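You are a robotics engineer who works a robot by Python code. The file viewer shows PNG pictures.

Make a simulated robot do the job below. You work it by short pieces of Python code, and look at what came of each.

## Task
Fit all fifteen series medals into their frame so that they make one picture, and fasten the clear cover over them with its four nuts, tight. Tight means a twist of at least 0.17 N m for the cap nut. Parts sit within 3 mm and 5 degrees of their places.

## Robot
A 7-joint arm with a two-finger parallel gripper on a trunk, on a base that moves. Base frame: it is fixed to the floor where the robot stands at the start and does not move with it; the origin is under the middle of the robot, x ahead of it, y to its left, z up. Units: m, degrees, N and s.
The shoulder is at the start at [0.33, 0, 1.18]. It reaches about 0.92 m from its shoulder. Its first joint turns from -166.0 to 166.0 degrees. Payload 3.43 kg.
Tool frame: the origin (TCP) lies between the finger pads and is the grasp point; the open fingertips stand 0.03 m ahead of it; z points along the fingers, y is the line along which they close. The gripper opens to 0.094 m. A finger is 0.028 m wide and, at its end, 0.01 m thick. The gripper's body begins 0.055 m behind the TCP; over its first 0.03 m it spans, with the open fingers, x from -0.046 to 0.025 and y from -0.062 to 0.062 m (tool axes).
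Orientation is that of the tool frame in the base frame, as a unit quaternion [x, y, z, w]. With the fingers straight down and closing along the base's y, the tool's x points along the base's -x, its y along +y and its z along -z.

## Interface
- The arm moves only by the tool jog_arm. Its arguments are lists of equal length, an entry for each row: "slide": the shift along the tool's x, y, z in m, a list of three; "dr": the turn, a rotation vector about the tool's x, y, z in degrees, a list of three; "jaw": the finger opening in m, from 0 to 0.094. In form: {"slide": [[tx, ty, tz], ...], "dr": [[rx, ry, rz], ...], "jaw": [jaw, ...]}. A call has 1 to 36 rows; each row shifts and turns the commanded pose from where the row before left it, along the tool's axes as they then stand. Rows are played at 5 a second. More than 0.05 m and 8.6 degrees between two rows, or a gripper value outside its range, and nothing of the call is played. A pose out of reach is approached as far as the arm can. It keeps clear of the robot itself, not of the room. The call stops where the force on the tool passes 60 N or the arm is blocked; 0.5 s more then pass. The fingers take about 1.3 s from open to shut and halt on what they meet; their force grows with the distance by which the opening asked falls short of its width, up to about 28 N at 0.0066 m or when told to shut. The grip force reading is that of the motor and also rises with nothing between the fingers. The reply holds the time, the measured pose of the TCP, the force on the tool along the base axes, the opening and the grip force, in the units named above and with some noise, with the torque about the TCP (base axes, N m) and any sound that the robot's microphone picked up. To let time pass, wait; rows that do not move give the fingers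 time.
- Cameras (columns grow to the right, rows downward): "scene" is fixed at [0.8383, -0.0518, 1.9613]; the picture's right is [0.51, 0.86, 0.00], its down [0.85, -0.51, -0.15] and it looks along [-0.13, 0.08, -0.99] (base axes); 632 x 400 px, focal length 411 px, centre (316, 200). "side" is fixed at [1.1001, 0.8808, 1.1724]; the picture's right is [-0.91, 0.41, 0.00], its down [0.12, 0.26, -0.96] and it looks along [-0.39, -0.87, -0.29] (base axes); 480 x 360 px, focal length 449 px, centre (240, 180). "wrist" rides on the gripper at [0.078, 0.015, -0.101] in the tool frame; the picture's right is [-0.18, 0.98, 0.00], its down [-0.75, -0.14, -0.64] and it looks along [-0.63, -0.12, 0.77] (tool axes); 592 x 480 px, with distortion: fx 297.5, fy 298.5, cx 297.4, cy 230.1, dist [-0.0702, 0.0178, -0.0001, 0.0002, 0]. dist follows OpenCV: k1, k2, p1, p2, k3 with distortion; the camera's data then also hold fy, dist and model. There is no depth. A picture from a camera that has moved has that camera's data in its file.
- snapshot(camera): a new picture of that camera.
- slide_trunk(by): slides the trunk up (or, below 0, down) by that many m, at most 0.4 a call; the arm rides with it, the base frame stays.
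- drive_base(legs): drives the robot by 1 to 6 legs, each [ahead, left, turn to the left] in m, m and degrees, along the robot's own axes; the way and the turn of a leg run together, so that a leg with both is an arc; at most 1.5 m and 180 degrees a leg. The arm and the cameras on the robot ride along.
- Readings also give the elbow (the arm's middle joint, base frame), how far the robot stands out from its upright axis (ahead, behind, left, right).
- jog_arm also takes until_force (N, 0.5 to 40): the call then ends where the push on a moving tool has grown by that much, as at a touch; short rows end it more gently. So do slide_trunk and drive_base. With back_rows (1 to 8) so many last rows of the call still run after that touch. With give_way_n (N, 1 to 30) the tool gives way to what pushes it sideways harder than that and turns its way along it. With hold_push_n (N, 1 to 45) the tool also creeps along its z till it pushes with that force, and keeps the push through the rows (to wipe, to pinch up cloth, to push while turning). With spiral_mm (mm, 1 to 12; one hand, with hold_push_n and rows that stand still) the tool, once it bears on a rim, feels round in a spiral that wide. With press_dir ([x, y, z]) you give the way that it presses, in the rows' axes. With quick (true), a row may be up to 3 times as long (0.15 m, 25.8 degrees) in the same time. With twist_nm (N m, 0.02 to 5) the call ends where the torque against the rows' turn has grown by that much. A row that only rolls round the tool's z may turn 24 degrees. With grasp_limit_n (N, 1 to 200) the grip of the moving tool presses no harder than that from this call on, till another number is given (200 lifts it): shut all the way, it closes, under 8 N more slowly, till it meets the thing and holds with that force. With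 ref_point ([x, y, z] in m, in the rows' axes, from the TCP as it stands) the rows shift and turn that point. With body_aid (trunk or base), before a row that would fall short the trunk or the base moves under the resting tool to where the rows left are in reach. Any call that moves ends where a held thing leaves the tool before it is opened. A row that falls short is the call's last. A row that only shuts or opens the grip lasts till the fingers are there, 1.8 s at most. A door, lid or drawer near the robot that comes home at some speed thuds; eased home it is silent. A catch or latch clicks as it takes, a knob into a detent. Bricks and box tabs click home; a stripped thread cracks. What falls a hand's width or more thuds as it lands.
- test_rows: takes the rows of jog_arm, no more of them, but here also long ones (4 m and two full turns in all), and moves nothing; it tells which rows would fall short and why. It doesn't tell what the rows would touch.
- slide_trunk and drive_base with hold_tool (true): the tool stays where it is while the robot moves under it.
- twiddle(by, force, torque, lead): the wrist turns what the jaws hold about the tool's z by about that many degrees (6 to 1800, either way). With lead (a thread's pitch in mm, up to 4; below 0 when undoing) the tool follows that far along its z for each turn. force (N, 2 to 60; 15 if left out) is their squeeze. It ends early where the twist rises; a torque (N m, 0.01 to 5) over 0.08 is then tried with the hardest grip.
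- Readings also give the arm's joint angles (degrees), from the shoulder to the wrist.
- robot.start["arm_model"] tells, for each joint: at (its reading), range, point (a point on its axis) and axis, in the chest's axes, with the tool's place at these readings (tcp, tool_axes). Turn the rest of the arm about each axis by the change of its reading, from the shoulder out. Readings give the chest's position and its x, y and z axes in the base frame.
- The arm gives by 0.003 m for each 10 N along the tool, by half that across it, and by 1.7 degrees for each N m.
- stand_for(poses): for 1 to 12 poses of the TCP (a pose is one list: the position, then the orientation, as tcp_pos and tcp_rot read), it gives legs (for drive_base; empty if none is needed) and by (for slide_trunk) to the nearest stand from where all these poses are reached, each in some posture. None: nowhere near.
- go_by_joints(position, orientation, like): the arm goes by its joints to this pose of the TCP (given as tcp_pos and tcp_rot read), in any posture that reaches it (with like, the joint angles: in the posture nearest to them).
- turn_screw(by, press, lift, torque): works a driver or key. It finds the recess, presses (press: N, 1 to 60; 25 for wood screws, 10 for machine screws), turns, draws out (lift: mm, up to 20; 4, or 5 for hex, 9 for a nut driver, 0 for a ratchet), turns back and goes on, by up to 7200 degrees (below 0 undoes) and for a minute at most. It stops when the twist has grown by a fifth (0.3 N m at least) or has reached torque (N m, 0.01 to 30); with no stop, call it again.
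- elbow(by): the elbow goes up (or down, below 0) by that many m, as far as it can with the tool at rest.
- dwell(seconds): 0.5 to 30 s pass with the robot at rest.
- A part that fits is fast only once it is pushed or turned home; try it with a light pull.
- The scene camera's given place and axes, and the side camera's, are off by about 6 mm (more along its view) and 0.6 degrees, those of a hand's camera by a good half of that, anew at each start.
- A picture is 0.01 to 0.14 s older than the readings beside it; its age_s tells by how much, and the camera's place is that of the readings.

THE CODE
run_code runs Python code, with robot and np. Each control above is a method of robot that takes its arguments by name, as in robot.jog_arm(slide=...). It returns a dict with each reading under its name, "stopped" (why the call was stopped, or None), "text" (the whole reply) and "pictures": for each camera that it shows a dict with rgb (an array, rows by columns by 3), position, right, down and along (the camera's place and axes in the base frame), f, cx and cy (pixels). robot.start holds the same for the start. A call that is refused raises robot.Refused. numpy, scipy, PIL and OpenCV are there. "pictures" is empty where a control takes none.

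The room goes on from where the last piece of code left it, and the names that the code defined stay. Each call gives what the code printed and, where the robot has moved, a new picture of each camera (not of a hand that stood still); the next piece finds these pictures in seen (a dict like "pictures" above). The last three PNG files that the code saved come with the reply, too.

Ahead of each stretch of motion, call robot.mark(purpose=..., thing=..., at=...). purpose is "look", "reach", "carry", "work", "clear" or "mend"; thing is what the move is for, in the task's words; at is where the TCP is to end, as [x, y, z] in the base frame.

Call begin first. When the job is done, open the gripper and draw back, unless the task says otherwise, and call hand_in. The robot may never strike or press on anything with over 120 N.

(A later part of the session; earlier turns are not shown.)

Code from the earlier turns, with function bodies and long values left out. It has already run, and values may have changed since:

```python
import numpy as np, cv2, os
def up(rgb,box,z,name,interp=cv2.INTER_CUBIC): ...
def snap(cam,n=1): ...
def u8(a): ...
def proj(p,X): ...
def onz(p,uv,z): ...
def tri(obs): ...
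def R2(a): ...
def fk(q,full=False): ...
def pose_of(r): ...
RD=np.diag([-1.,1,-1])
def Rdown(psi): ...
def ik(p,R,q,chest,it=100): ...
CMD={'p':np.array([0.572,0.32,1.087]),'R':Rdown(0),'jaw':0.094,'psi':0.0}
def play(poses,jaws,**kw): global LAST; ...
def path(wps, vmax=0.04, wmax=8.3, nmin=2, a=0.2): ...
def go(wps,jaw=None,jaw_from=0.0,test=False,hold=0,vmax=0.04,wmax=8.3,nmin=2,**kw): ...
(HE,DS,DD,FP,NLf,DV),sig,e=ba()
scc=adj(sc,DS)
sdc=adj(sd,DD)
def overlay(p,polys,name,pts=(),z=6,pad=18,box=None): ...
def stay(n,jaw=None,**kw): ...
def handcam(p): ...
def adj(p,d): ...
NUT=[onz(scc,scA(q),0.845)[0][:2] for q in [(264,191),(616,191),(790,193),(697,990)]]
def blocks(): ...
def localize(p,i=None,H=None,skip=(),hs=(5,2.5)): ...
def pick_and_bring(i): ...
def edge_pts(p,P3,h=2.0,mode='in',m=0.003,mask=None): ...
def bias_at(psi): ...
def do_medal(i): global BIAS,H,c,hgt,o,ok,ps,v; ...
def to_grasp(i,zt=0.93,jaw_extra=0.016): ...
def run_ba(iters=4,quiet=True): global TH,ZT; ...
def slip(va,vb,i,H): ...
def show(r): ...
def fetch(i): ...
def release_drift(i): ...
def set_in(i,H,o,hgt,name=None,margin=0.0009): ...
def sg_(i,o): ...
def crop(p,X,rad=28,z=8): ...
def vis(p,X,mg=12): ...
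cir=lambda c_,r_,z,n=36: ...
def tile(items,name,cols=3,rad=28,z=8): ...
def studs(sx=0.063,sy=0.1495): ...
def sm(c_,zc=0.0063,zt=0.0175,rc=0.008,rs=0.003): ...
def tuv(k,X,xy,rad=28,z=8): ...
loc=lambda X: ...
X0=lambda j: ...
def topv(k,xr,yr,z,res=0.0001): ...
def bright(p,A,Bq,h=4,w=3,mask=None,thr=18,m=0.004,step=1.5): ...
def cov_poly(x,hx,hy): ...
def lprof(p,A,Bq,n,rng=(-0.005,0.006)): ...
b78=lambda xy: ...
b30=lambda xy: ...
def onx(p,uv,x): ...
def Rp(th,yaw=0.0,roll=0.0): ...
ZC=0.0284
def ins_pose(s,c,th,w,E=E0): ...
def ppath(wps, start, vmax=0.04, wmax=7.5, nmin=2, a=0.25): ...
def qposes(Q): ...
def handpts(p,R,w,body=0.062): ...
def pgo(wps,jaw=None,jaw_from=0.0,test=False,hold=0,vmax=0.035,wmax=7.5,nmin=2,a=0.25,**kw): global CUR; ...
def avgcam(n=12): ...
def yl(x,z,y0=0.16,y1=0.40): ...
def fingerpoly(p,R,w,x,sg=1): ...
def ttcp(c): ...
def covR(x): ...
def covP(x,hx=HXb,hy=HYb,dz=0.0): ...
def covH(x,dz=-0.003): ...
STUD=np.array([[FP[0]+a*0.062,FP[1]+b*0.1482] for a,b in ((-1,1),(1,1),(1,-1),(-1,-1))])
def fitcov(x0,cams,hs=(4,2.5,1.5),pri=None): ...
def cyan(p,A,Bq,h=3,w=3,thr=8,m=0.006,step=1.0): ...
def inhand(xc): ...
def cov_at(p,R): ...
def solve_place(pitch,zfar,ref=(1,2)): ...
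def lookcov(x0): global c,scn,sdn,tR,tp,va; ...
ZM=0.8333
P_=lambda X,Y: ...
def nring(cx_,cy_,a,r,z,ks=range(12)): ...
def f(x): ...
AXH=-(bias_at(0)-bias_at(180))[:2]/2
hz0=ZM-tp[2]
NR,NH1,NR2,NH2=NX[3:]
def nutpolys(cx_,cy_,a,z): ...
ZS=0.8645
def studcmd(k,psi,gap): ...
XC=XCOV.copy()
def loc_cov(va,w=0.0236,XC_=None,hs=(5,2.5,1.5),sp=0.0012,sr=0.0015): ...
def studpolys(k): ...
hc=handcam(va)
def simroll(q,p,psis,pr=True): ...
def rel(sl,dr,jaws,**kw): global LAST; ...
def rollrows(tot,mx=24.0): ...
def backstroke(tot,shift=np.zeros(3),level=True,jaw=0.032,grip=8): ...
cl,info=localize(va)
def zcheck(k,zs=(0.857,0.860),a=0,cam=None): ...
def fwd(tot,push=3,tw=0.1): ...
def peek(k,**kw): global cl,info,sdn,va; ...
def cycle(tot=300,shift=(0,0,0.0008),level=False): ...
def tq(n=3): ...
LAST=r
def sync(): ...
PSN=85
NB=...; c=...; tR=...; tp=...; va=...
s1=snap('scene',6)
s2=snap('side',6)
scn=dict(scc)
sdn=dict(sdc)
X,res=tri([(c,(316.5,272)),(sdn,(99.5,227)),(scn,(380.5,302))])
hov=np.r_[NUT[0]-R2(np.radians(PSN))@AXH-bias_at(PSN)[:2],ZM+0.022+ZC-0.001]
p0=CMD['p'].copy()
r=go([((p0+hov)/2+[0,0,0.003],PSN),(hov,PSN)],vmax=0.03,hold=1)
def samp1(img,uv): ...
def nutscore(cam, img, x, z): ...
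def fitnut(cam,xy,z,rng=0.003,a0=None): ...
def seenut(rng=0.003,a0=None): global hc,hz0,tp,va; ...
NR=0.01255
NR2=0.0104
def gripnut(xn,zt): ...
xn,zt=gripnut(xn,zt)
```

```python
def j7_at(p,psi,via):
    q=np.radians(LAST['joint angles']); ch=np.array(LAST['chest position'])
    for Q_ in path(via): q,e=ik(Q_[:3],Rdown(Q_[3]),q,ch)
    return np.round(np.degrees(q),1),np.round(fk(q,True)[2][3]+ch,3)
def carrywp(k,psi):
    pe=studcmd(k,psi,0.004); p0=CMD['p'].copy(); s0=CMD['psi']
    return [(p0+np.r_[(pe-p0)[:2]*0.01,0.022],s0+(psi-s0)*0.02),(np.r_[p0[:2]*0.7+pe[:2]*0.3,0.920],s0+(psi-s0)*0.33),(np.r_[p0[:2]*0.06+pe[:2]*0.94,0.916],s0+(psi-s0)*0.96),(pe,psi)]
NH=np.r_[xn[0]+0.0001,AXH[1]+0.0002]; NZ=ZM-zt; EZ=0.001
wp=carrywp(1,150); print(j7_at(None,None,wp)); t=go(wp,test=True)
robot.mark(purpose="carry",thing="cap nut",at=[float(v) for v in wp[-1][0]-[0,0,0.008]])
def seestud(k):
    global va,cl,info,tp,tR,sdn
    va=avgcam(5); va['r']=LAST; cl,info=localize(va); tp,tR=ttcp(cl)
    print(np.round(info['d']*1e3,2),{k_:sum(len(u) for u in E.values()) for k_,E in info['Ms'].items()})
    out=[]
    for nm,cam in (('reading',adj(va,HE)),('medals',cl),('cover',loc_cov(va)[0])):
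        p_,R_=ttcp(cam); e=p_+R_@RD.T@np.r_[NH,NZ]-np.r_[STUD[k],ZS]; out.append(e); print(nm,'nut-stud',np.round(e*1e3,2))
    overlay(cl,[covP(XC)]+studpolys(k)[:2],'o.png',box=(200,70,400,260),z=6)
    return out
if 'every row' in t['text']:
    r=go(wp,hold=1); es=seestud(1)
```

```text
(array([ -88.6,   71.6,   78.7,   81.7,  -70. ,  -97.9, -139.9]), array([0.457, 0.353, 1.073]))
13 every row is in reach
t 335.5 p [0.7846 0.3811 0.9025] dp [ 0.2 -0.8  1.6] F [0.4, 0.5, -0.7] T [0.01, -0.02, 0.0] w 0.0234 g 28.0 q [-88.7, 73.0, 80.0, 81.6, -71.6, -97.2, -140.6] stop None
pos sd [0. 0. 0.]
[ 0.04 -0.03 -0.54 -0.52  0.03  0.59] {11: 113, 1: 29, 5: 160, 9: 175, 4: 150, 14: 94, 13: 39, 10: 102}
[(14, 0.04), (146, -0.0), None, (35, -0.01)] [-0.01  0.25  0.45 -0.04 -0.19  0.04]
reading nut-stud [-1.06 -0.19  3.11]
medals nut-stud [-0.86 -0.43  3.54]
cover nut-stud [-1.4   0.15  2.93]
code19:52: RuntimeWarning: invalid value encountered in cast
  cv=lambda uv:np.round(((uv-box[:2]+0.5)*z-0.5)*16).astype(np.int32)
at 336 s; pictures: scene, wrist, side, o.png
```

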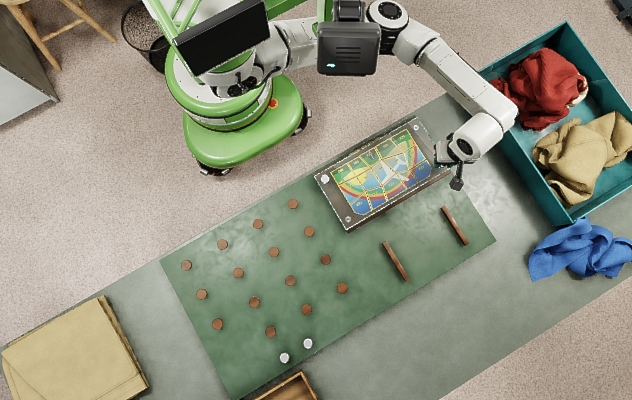

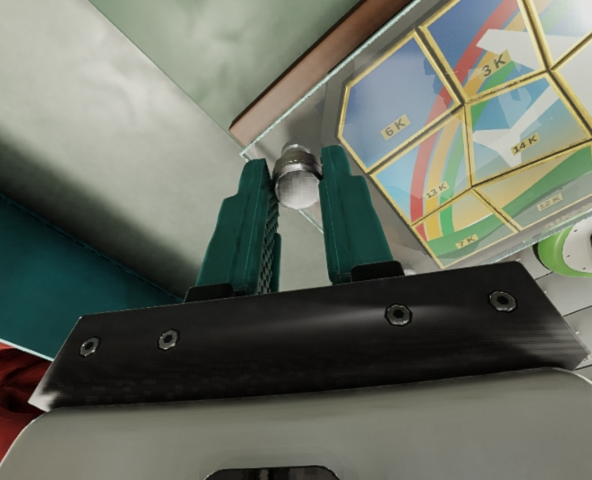

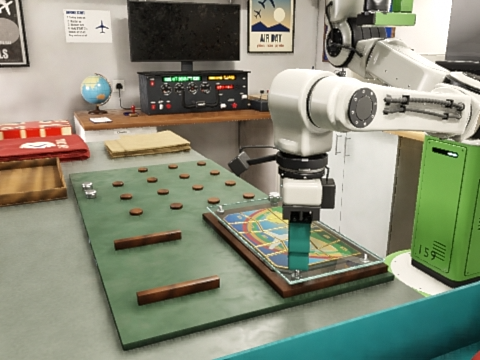

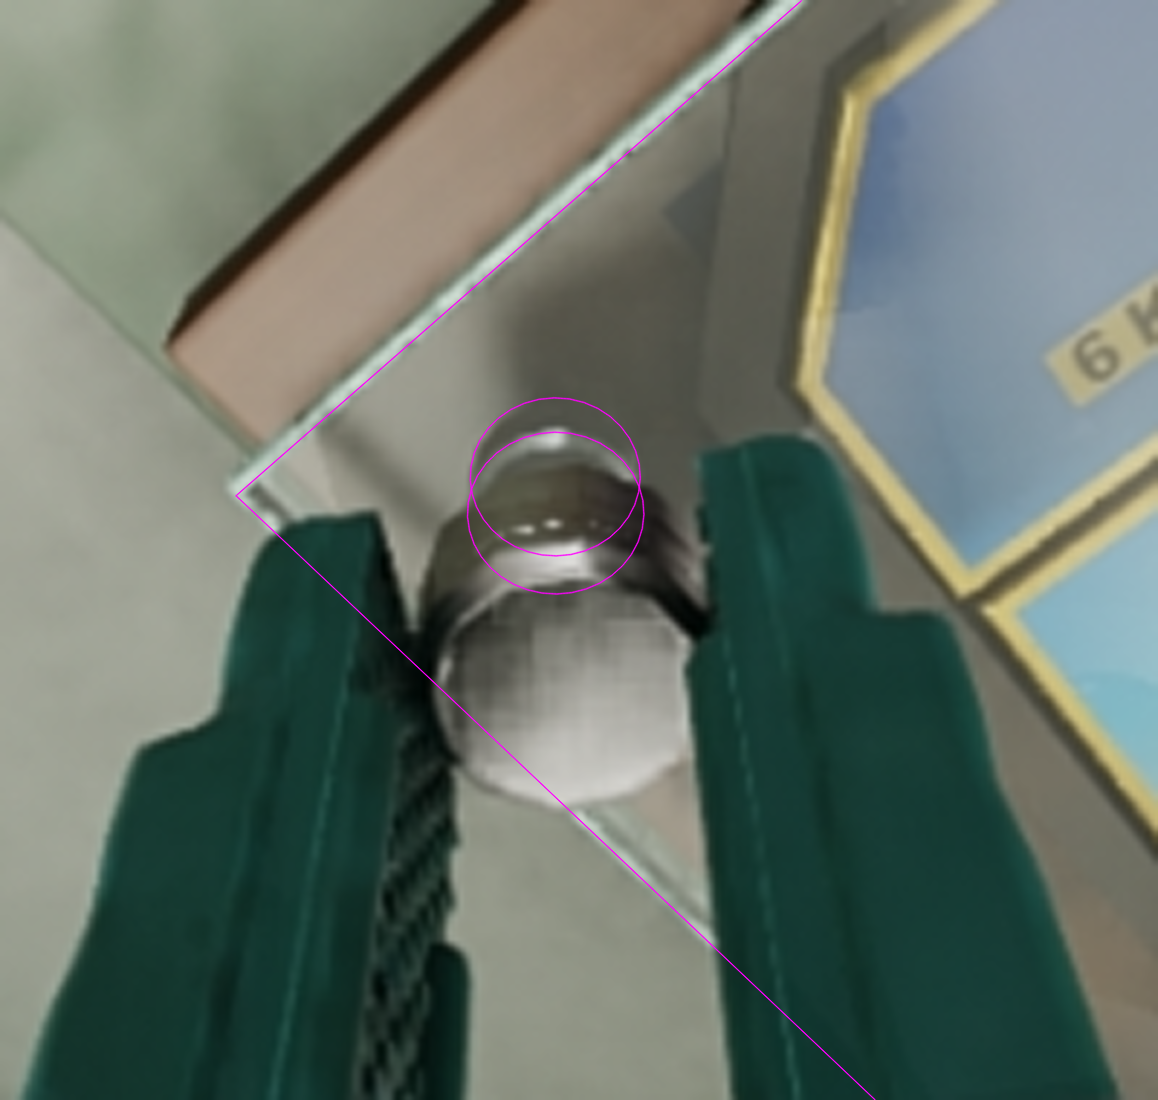

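```python
def setnut(k,e):
    corr=-e[:2]+0.5*(R2(np.radians(CMD['psi']))@(NH-AXH))
    p0=CMD['p'].copy(); R1=CMD['R'].copy(); p1=p0+np.r_[corr,0]; gap=e[2]
    dzs=[0.3*gap,0.75*gap]+list(0.75*gap+np.arange(1,8)*0.0013)
    poses=[(p0+(p1-p0)*min(1,0.7*(i+1))-[0,0,dz],R1) for i,dz in enumerate(dzs)]
    r=play(poses,[0.0]*len(poses),until_force=3); CMD['R']=R1
    return seestud(k)
es=setnut(1,es[1])
```

```text
t 337.4 p [0.7861 0.3812 0.8957] dp [ 0.6 -0.9  6.6] F [-1.0, -0.8, 0.5] T [-0.02, 0.04, -0.01] w 0.0234 g 28.5 q [-88.5, 72.4, 80.3, 81.1, -71.1, -96.7, -140.3] stop stopped in row 7: the force on the tool changed by as much as was asked; the commanded pose now lies on the row's line, as far along as the tool got
["stopped in row 7: the force on the tool changed by as much as was asked; the commanded pose now lies on the row's line, as far along as the tool got"]
pos sd [0. 0. 0.]
[ 0.75 -0.77 -0.01  0.01  0.14  0.34] {11: 124, 1: 30, 5: 155, 9: 181, 4: 153, 14: 83, 13: 23, 10: 83}
[(25, -0.0), (152, -0.0), None, (26, -0.08)] [ 0.71 -0.42  1.12  0.14  0.12 -0.56]
reading nut-stud [ 0.43  0.64 -2.86]
medals nut-stud [ 0.38 -0.35 -3.34]
cover nut-stud [-0.33  0.33 -3.99]
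at 337 s; pictures: scene, wrist, side, o.png
```

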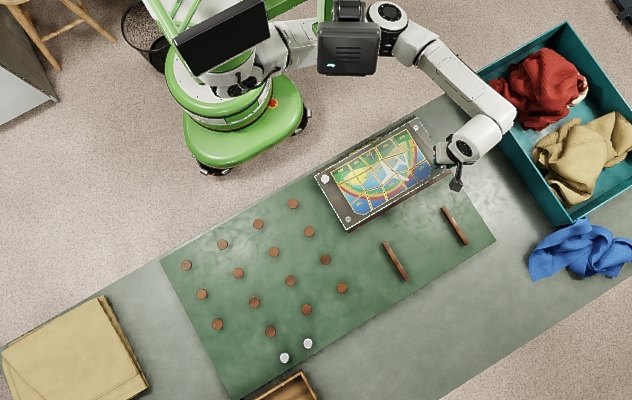

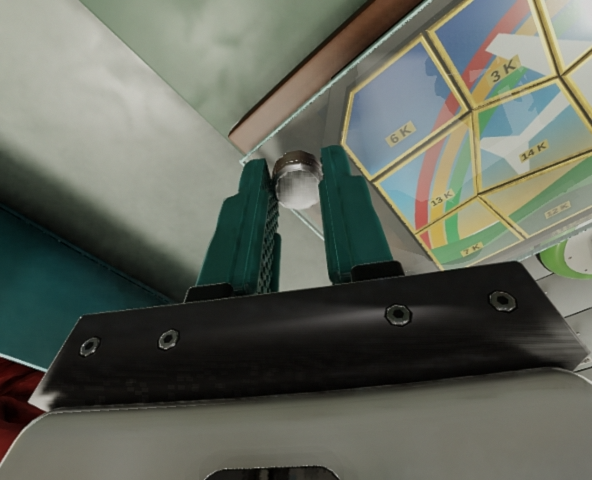

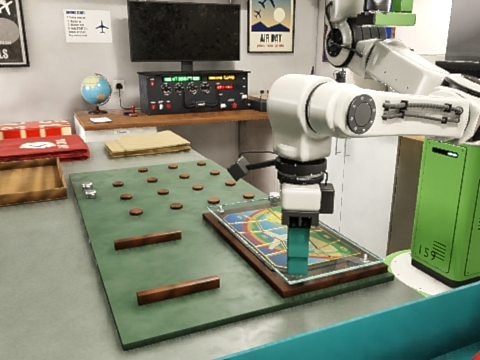

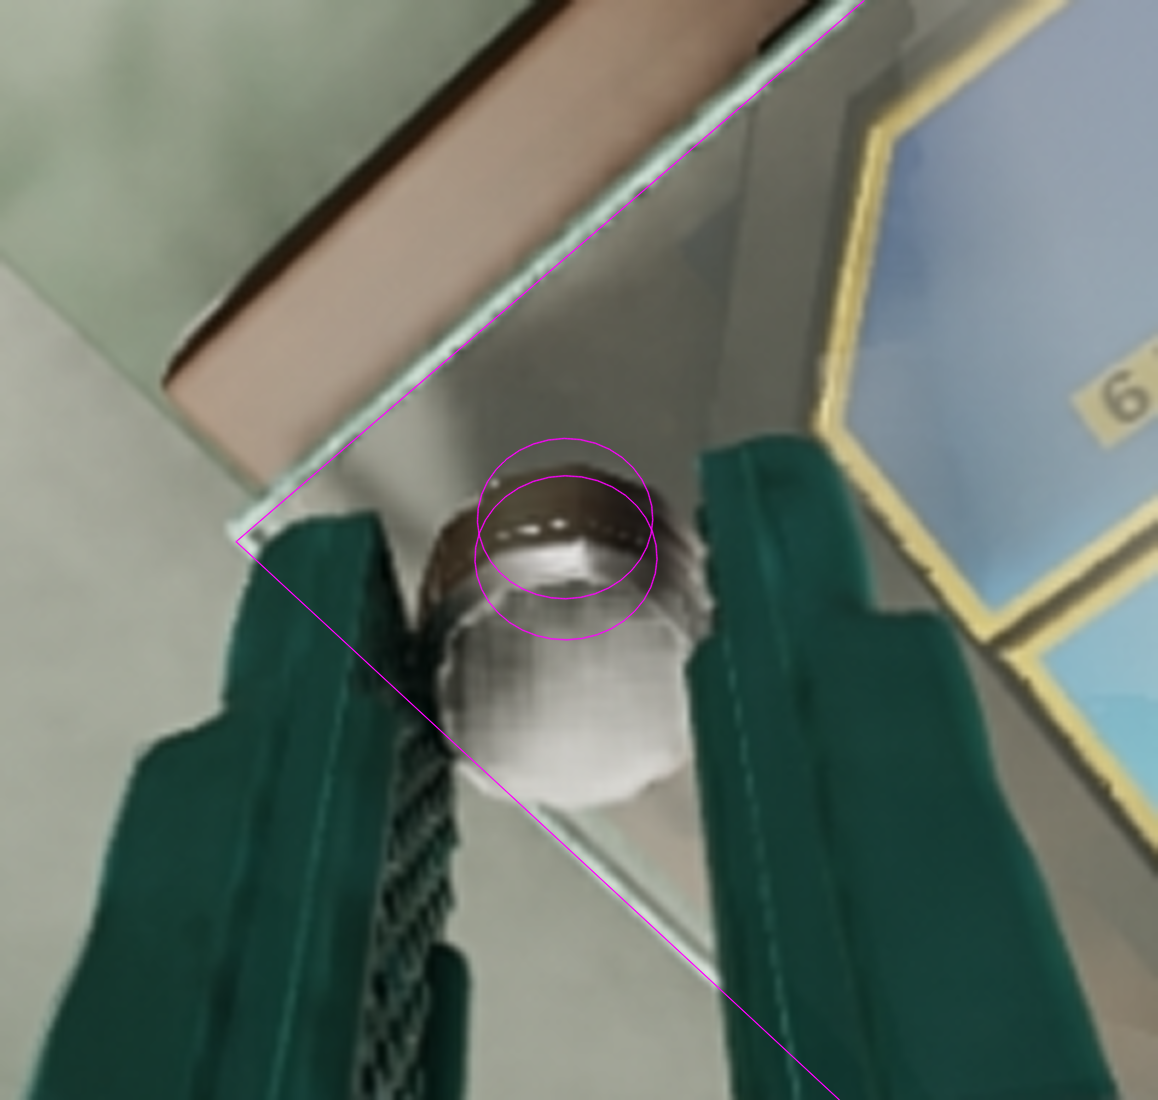

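```python
def fwd(tot,push=3,tw=0.1,**kw):
    A_=rollrows(tot); n=len(A_)
    return rel([[0,0,0]]*n,[[0,0,a] for a in A_],[0.0]*n,hold_push_n=push,twist_nm=tw,**kw)
robot.mark(purpose="work",thing="cap nut",at=[float(v) for v in CMD['p']-[0,0,0.003]])
print(robot.test_rows(slide=[[0,0,0]]*13,dr=[[0,0,300/13]]*13,jaw=[0.0]*13)['text'])
r=fwd(300,grasp_limit_n=8)
peek(1,zs=(0.859,0.861),a=np.radians(15+150))
```

```text
every row is in reach
t 341.2 p [0.7862, 0.3806, 0.8951] psi -149.7 tilt [-0.35 -0.45] F [-5.4, -2.1, 2.6] T [0.04, 0.2, 0.03] w 0.0237 g 9.5 q [-88.6, 78.9, 89.0, 80.3, -79.2, -89.5, 157.9] elb 1.1121
    ["joints allow a turn about the tool's z of: [10.0, -340.0]"]
pos sd [0. 0. 0.]
[ 1.5  -0.17 -0.24  0.12  0.75 -0.59] {11: 87, 1: 88, 9: 41, 0: 22, 8: 59, 4: 33, 3: 46} [0.78723066 0.38175751 0.89307558]
at 341 s; pictures: scene, wrist, side, o.png
```

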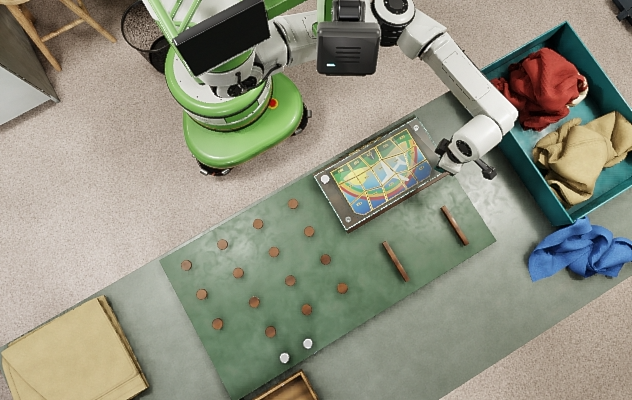

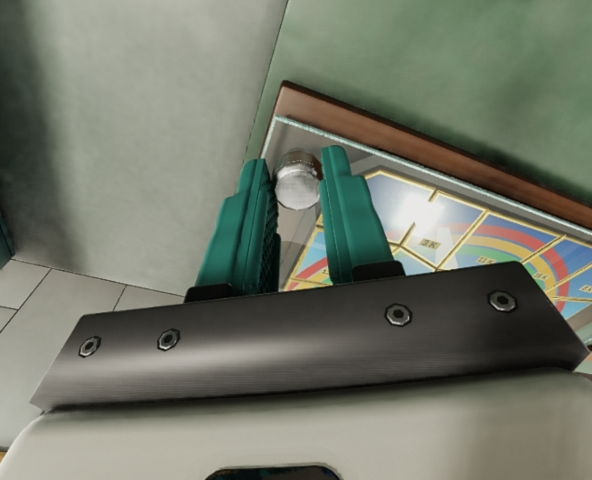

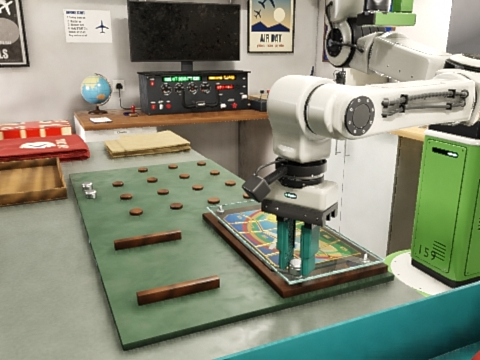

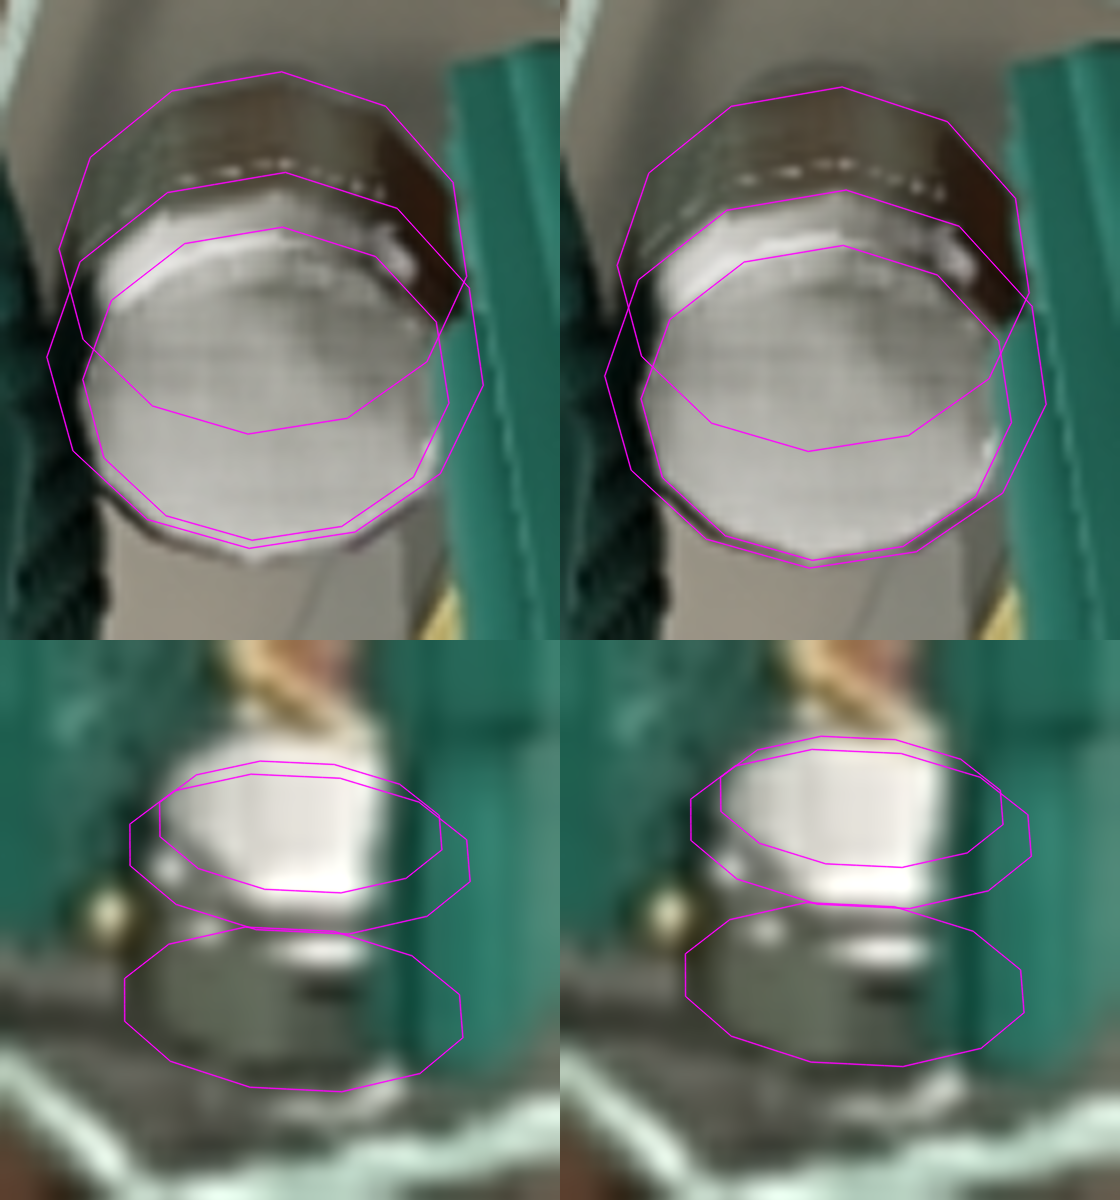

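```python
def laststroke(fast,slow,back=270,shift=(0,0,0.0008)):
    sl,dr,jw=backstroke(back,shift=shift,level=False); r=rel(sl,dr,jw,grasp_limit_n=8)
    if r['stopped']: return r
    A_=rollrows(fast)+[5.0]*int(slow/5); n=len(A_)
    return rel([[0,0,0]]*n,[[0,0,a] for a in A_],[0.0]*n,hold_push_n=3,twist_nm=0.09)
r=cycle(270,shift=(-0.0003,0,0.0008))
if not r['stopped']: r=cycle(270)
if not r['stopped']: r=laststroke(200,70)
peek(1,zs=(0.859,0.860),a=np.radians(np.degrees(np.arctan2(-pose_of(LAST)[1][1,0],-pose_of(LAST)[1][0,0]))+15))
```

```text
t 345.9 p [0.7867, 0.3803, 0.8952] psi 119.9 tilt [-0.27 -0.24] F [-2.9, -2.8, -0.3] T [-0.02, -0.01, 0.02] w 0.0239 g 7.6 q [-87.4, 66.8, 72.9, 81.4, -64.1, -102.3, -107.8] elb 1.0478
    ["joints allow a turn about the tool's z of: [280.0, -70.0]"]
t 349.5 p [0.7862, 0.3815, 0.893] psi -149.9 tilt [ 0.06 -0.22] F [-1.6, 1.0, 1.7] T [0.08, 0.07, -0.02] w 0.0239 g 7.8 q [-88.8, 76.8, 86.6, 80.6, -76.6, -91.2, 158.5] elb 1.0994
    ["joints allow a turn about the tool's z of: [10.0, -340.0]"]
t 354.3 p [0.7863, 0.3813, 0.8931] psi 119.8 tilt [-0.17 -0.3 ] F [-2.6, -2.4, 0.9] T [-0.05, 0.1, 0.0] w 0.0239 g 7.7 q [-87.4, 66.5, 72.5, 81.4, -63.9, -102.5, -107.4] elb 1.0451
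    ["joints allow a turn about the tool's z of: [280.0, -70.0]"]
t 357.9 p [0.7867, 0.3812, 0.8912] psi -150.2 tilt [0. 0.] F [-2.5, 0.0, 3.9] T [0.03, 0.06, 0.0] w 0.0239 g 8.2 q [-88.7, 76.9, 86.6, 80.6, -76.4, -91.3, 158.7] elb 1.1005
    ["joints allow a turn about the tool's z of: [10.0, -340.0]"]
t 362.4 p [0.7869, 0.3809, 0.8913] psi 120.1 tilt [-0.07 -0.36] F [-2.0, -2.6, 1.2] T [0.0, -0.02, 0.01] w 0.0239 g 7.9 q [-87.4, 66.4, 72.4, 81.4, -63.7, -102.6, -107.6] elb 1.0424
    ["joints allow a turn about the tool's z of: [280.0, -70.0]"]
t 367.0 p [0.7864, 0.3812, 0.8895] psi -112.6 tilt [-0.16  0.03] F [-1.2, 0.4, 1.7] T [0.04, 0.03, -0.05] w 0.0239 g 8.0 q [-88.7, 75.7, 85.2, 80.6, -75.1, -92.4, 121.5] elb 1.0933
    ["joints allow a turn about the tool's z of: [50.0, -300.0]", 'stopped in row 17: the torque grew by the amount asked; the commanded pose is now the measured one']
pos sd [0. 0. 0.]
[ 0.54  0.32  0.15 -0.15  0.21 -0.27] {9: 29} [0.78722698 0.38216051 0.88936866]
at 367 s; pictures: scene, wrist, side, o.png
```

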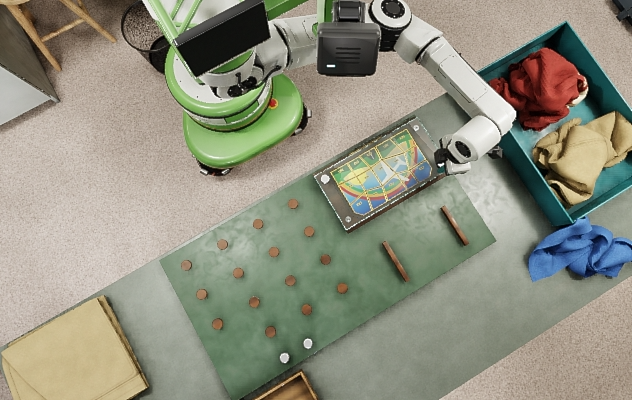

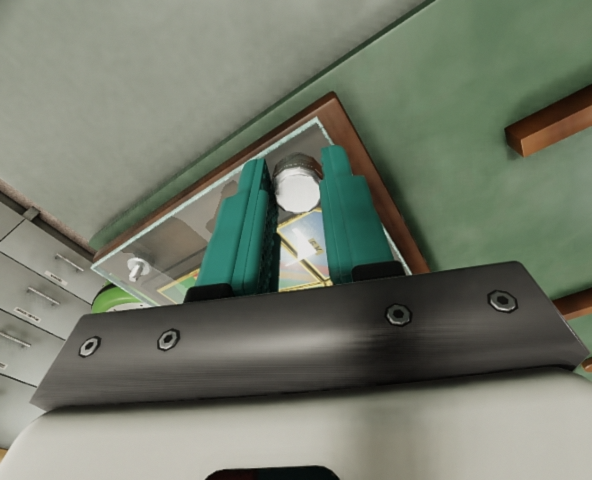

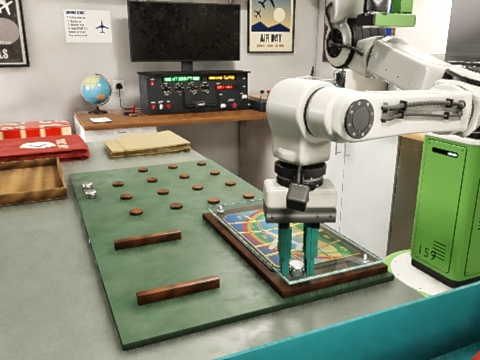

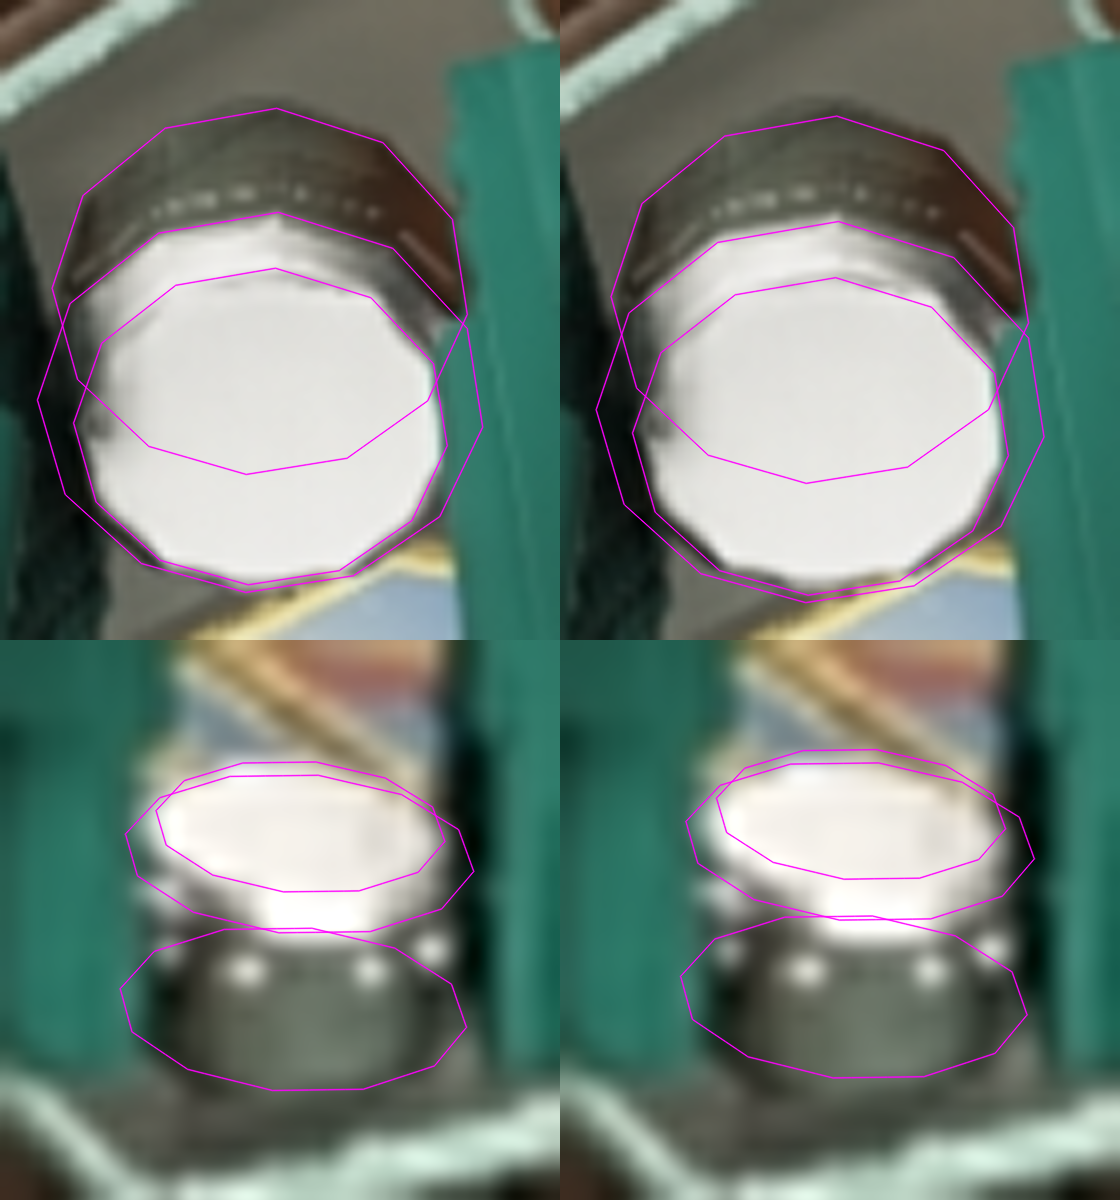

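```python
r=rel([[0,0,0]]*5,[[0,0,a] for a in (0,1.75,1.75,1.75,1.75)],[0.0]*5,grasp_limit_n=200)
```

```text
t 368.7 p [0.7864, 0.3812, 0.8894] psi -119.0 tilt [-0.21  0.14] F [2.5, 1.3, 2.1] T [0.01, 0.01, 0.12] w 0.0235 g 26.8 q [-88.7, 75.9, 85.4, 80.7, -75.2, -92.2, 127.7] elb 1.095
    ["joints allow a turn about the tool's z of: [40.0, -310.0]"]
at 369 s; pictures: scene, wrist, side
```

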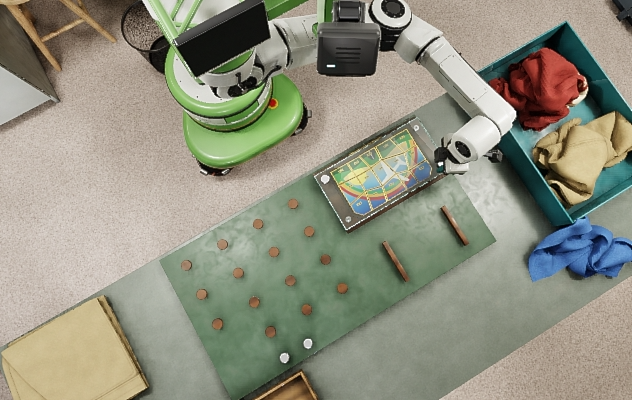

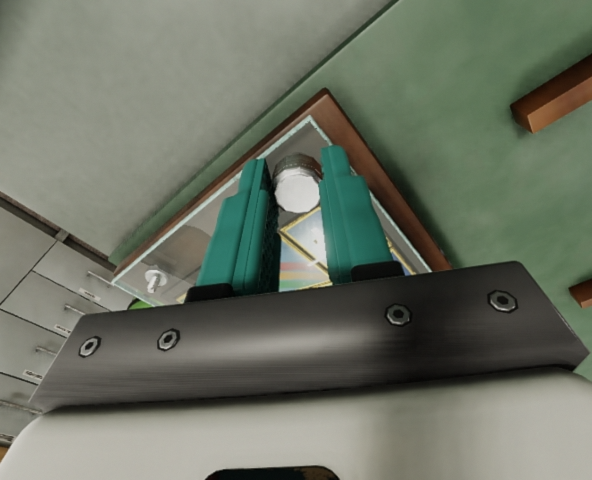

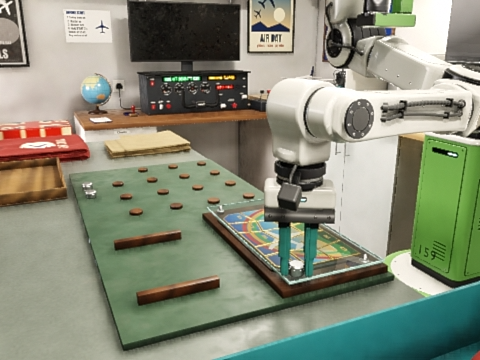

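```python
n=25
r=rel([[0,0,0]]*n,[[0,0,1.0]]*n,[0.0]*n,twist_nm=0.10)
if r['stopped']:
    a=(0.26-r['wrist_torque'][2])/0.123; print(a)
    if 0.3<a<3.5: r=rel([[0,0,0]]*2,[[0,0,a/2]]*2,[0.0]*2)
```

```text
t 372.9 p [0.7863, 0.3812, 0.8894] psi -126.8 tilt [-0.1  -0.05] F [1.1, 0.1, 1.4] T [0.03, -0.01, -0.12] w 0.0235 g 26.5 q [-88.8, 76.0, 85.6, 80.8, -75.4, -91.9, 135.5] elb 1.095
    ["joints allow a turn about the tool's z of: [30.0, -320.0]", 'stopped in row 9: the torque grew by the amount asked; the commanded pose is now the measured one']
3.089430894308943
t 373.6 p [0.7863, 0.3812, 0.8894] psi -129.2 tilt [0. 0.] F [0.0, -2.3, 1.5] T [-0.03, -0.1, 0.24] w 0.0235 g 26.7 q [-88.8, 76.1, 85.7, 80.7, -75.5, -91.9, 137.9] elb 1.0954
    ["joints allow a turn about the tool's z of: [30.0, -320.0]"]
at 374 s; pictures: scene, wrist, side
```

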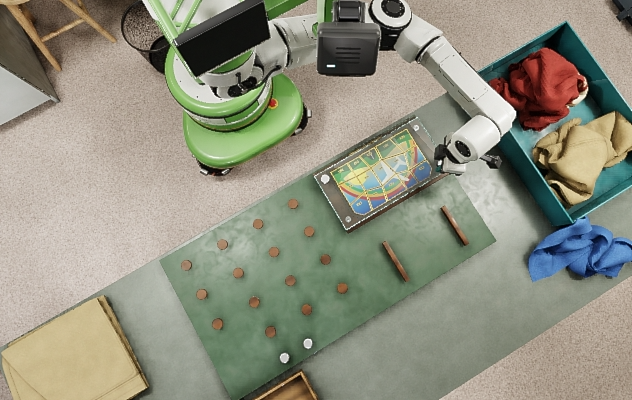

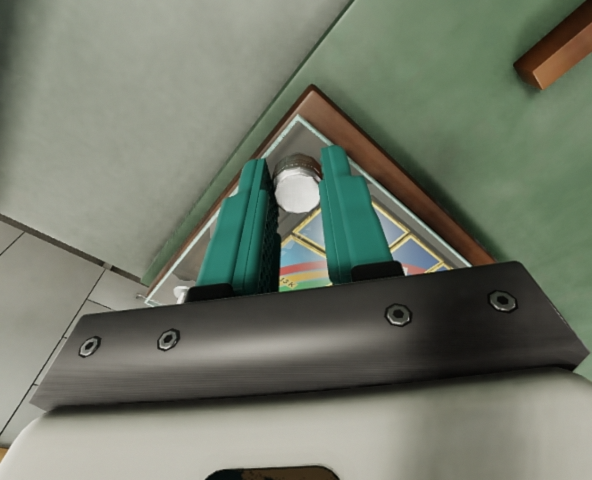

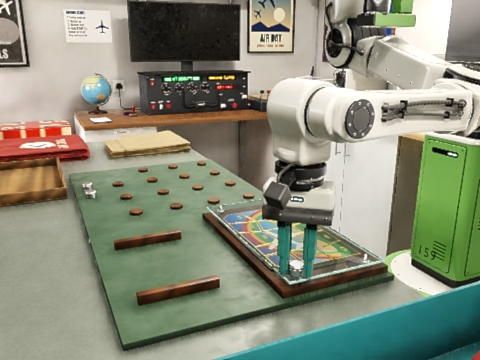

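```python
def findnut(xy,rad=0.03):
    p=dict(scc); p['avg']=snap('scene',3)['avg']; uv=proj(p,np.r_[xy,0.848])[0]; R_=int(rad/0.0027)
    x0,y0=int(uv[0])-R_,int(uv[1])-R_; I=p['avg'][y0:y0+2*R_+1,x0:x0+2*R_+1]; m=np.clip(I.min(2)-130,0,40)
    if m.sum()<400: return None
    yy,xx=np.mgrid[:m.shape[0],:m.shape[1]]; return onz(p,[x0+(xx*m).sum()/m.sum(),y0+(yy*m).sum()/m.sum()],0.848)[0,:2],m.sum()/40
print(findnut(NUT[1]),findnut(NUT[2]))
def leave_to(xy,psi):
    robot.mark(purpose="clear",thing="cap nut",at=[float(v) for v in np.array(LAST['tcp_pos'])+[0,0,0.03]])
    rel([[0,0,0]],[[0,0,0]],[0.040]); sync()
    hov=np.r_[xy-R2(np.radians(psi))@AXH-bias_at(psi)[:2],ZM+0.023+ZC-0.001]; p0=CMD['p'].copy(); s0=CMD['psi']
    wp=[(p0+[0,0,0.022],s0+(psi-s0)*0.015),(np.r_[p0[:2]*0.8+hov[:2]*0.2,0.928],s0+(psi-s0)*0.22),(np.r_[p0[:2]*0.06+hov[:2]*0.94,0.905],s0+(psi-s0)*0.95),(hov,psi)]
    print(j7_at(None,None,wp)); t=go(wp,test=True)
    if 'every row' not in t['text']: return None
    robot.mark(purpose="reach",thing="cap nut",at=[float(xy[0]),float(xy[1]),0.866])
    return go(wp,hold=1)
r=leave_to(NUT[1],5)
xn,zt=seenut()
```

```text
(array([ 1.0105168 , -0.17148304]), np.float32(68.55)) (array([ 1.01004318, -0.24152289]), np.float32(68.025))
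t 374.4 p [0.7858, 0.3814, 0.8893] psi -129.8 tilt [0. 0.] F [0.03, -0.39, 0.75] T [0.01, -0.01, 0.04] w 0.0397 g 0.0 q [-88.8, 76.1, 85.8, 80.7, -75.5, -91.8, 138.6] elb 1.0954
    ["joints allow a turn about the tool's z of: [30.0, -320.0]"]
(array([-13.7,  71.3,  68.8,  55.5, -62.6, -95.8, -41.8]), array([0.765, 0.049, 1.073]))
20 every row is in reach
t 379.2 p [ 1.0121 -0.172   0.8829] dp [ 2.5  1.  -0.8] F [0.2, 0.3, -0.3] T [0.0, -0.01, 0.02] w 0.0397 g 0.0 q [-13.9, 72.7, 71.9, 54.6, -65.1, -93.9, -42.3] stop None
pos sd [0. 0. 0.]
z 0.8831 nut-axis mm [-3.12  0.88] ang 3.0
at 379 s; pictures: scene, wrist, side, o.png
```

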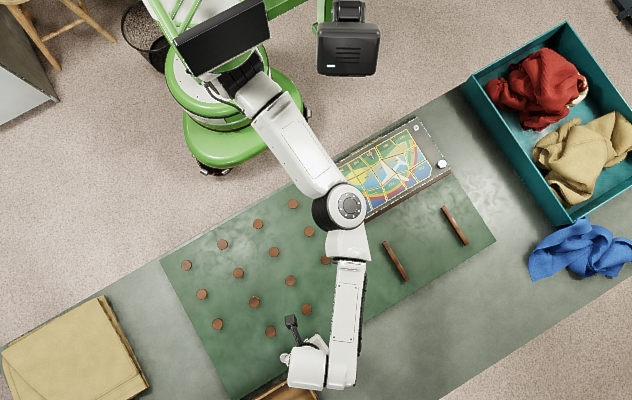

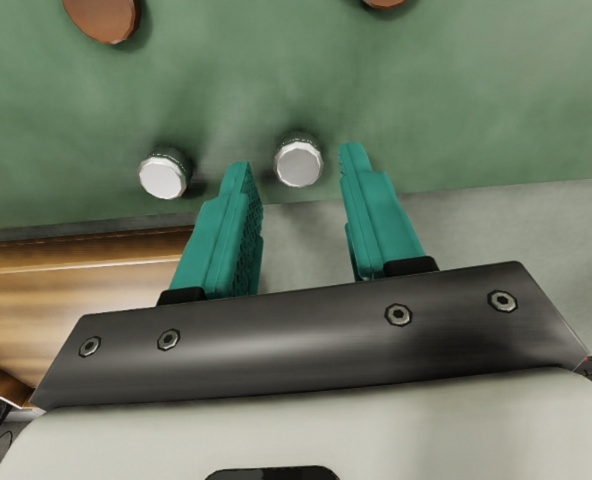

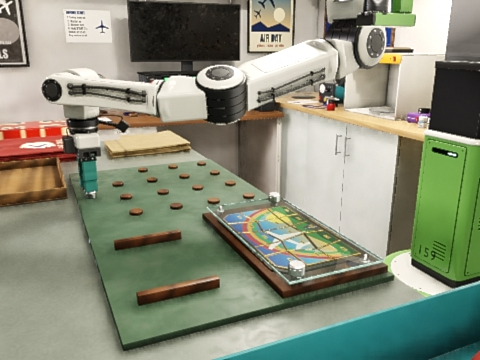

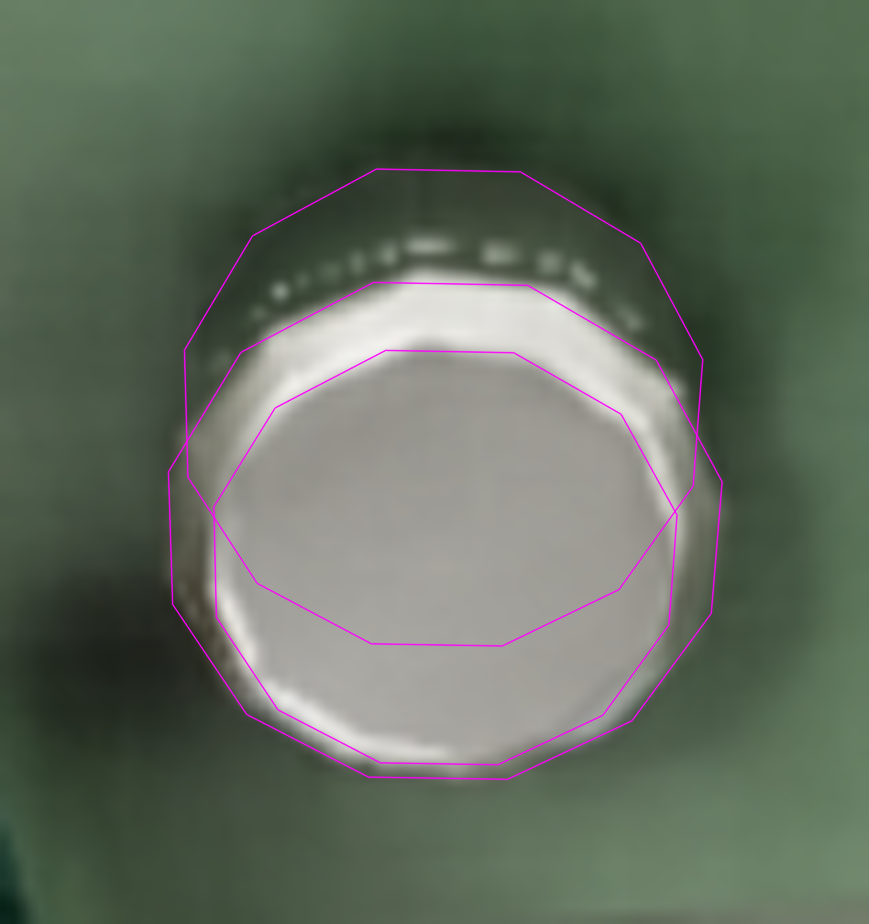

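```python
def fitnut(cam,xy,z,rng=0.003,a0=None):
    from scipy.optimize import minimize
    img=cv2.GaussianBlur(cam['avg'].astype(np.float32),(0,0),0.5); best=[]; S_=np.array([1e-3,1e-3,0.1])
    for dx in np.arange(-rng,rng+1e-6,0.00075):
        for dy in np.arange(-rng,rng+1e-6,0.00075):
            for a in (np.radians([0,15]) if a0 is None else [a0]): x=np.r_[xy+[dx,dy],a]; best.append((-nutscore(cam,img,x,z),*x))
    best.sort(); out=[]; b=np.array(best[0][1:3])
    for a in (np.radians(np.arange(0,30,5)) if a0 is None else [a0]):
        y0=np.r_[b,a]/S_
        s_=minimize(lambda y:-nutscore(cam,img,y*S_,z),y0,method='Nelder-Mead',options=dict(xatol=0.01,fatol=0.01,initial_simplex=y0+np.vstack([np.zeros(3),0.3*np.eye(3)])))
        out.append((s_.fun,*(s_.x*S_)))
    out.sort(); print([(round(o[0]),round(np.degrees(o[3])%30,1)) for o in out]); return np.array(out[0][1:])
def nutscore(cam,img,x,z):
    cp=cam['position'][:2]-x[:2]; cp/=np.linalg.norm(cp); S=0
    for r_,z_,lo,hi,w_ in ((NR,z+NB+NH1,0.35,1.1,1.0),(NR,z+NB,0.5,1.1,0.5),(NR2,z+NB+NH2,-1.3,-0.55,1.0)):
        V=nring(x[0],x[1],x[2],r_,z_); t=np.linspace(0.0,1,9)[:-1,None]+1/16; s=0; wsum=0
        for j in range(12):
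            A_,B_=V[j],V[(j+1)%12]; X_=A_+(B_-A_)*t; n_=X_[:,:2]-x[:2]; cs=n_@cp/np.linalg.norm(n_,axis=1)
            wt=np.clip((cs-lo)/0.25,0,1)*np.clip((hi-cs)/0.25+(1 if hi>1 else 0),0,1)
            if wt.max()<=0: continue
            uv=proj(cam,X_); d=uv[-1]-uv[0]; nr=np.array([d[1],-d[0]])/np.linalg.norm(d)
            g=np.linalg.norm(samp1(img,uv+0.6*nr)-samp1(img,uv-0.6*nr),axis=1); s+=(wt*g**0.8).sum(); wsum+=wt.sum()
        S+=w_*s/wsum*30
    return S
xn,zt=seenut(0.0045)
```

```text
pos sd [0. 0. 0.]
[(-2131, np.float64(25.0)), (-2127, np.float64(25.2)), (-2127, np.float64(24.9)), (-2126, np.float64(24.9)), (-2099, np.float64(22.0)), (-1938, np.float64(10.8))]
z 0.8831 nut-axis mm [-3.03  0.85] ang 25.0
at 379 s; pictures: o.png
```

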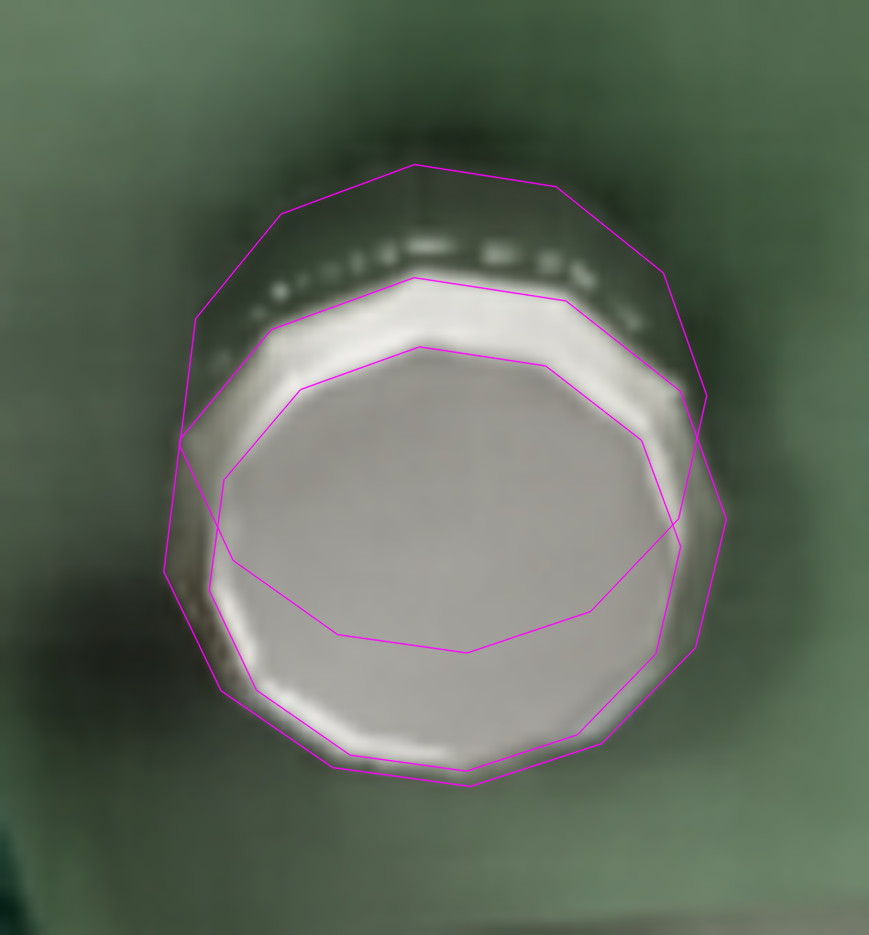

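```python
xn[0]-=0.0002
xn,zt=gripnut(xn,zt); print(CMD['psi'])
NH=np.r_[xn[0],AXH[1]+0.0002]; NZ=ZM-zt; EZ=0.0
wp=carrywp(2,100); print(j7_at(None,None,wp)); t=go(wp,test=True)
```

```text
t 380.3 p [ 1.0083 -0.1722  0.868 ] dp [2.  0.2 1.7] F [-0.9, -0.7, -0.5] T [0.0, 0.0, 0.01] w 0.0397 g 0.1 q [-14.4, 71.5, 72.9, 55.0, -65.2, -92.5, -52.3] stop None
t 381.0 p [ 1.0085 -0.1724  0.8667] dp [2.2 0.  0.4] F [-0.05, -0.19, 0.08] T [0.0, 0.01, 0.0] w 0.0236 g 27.9 q [-14.3, 71.4, 72.9, 54.9, -65.2, -92.4, -52.2] stop None
pos sd [0. 0. 0.]
[(-1700, np.float64(14.5))]
z 0.8665 nut-axis mm [0.83 0.41] ang 14.5
15.026930368803274
(array([ -70.5,   57.3,   76.2,  115.2,  -63.7, -114.3, -134.9]), array([0.551, 0.285, 0.987]))
13 every row is in reach
at 381 s; pictures: scene, wrist, side, o.png
```

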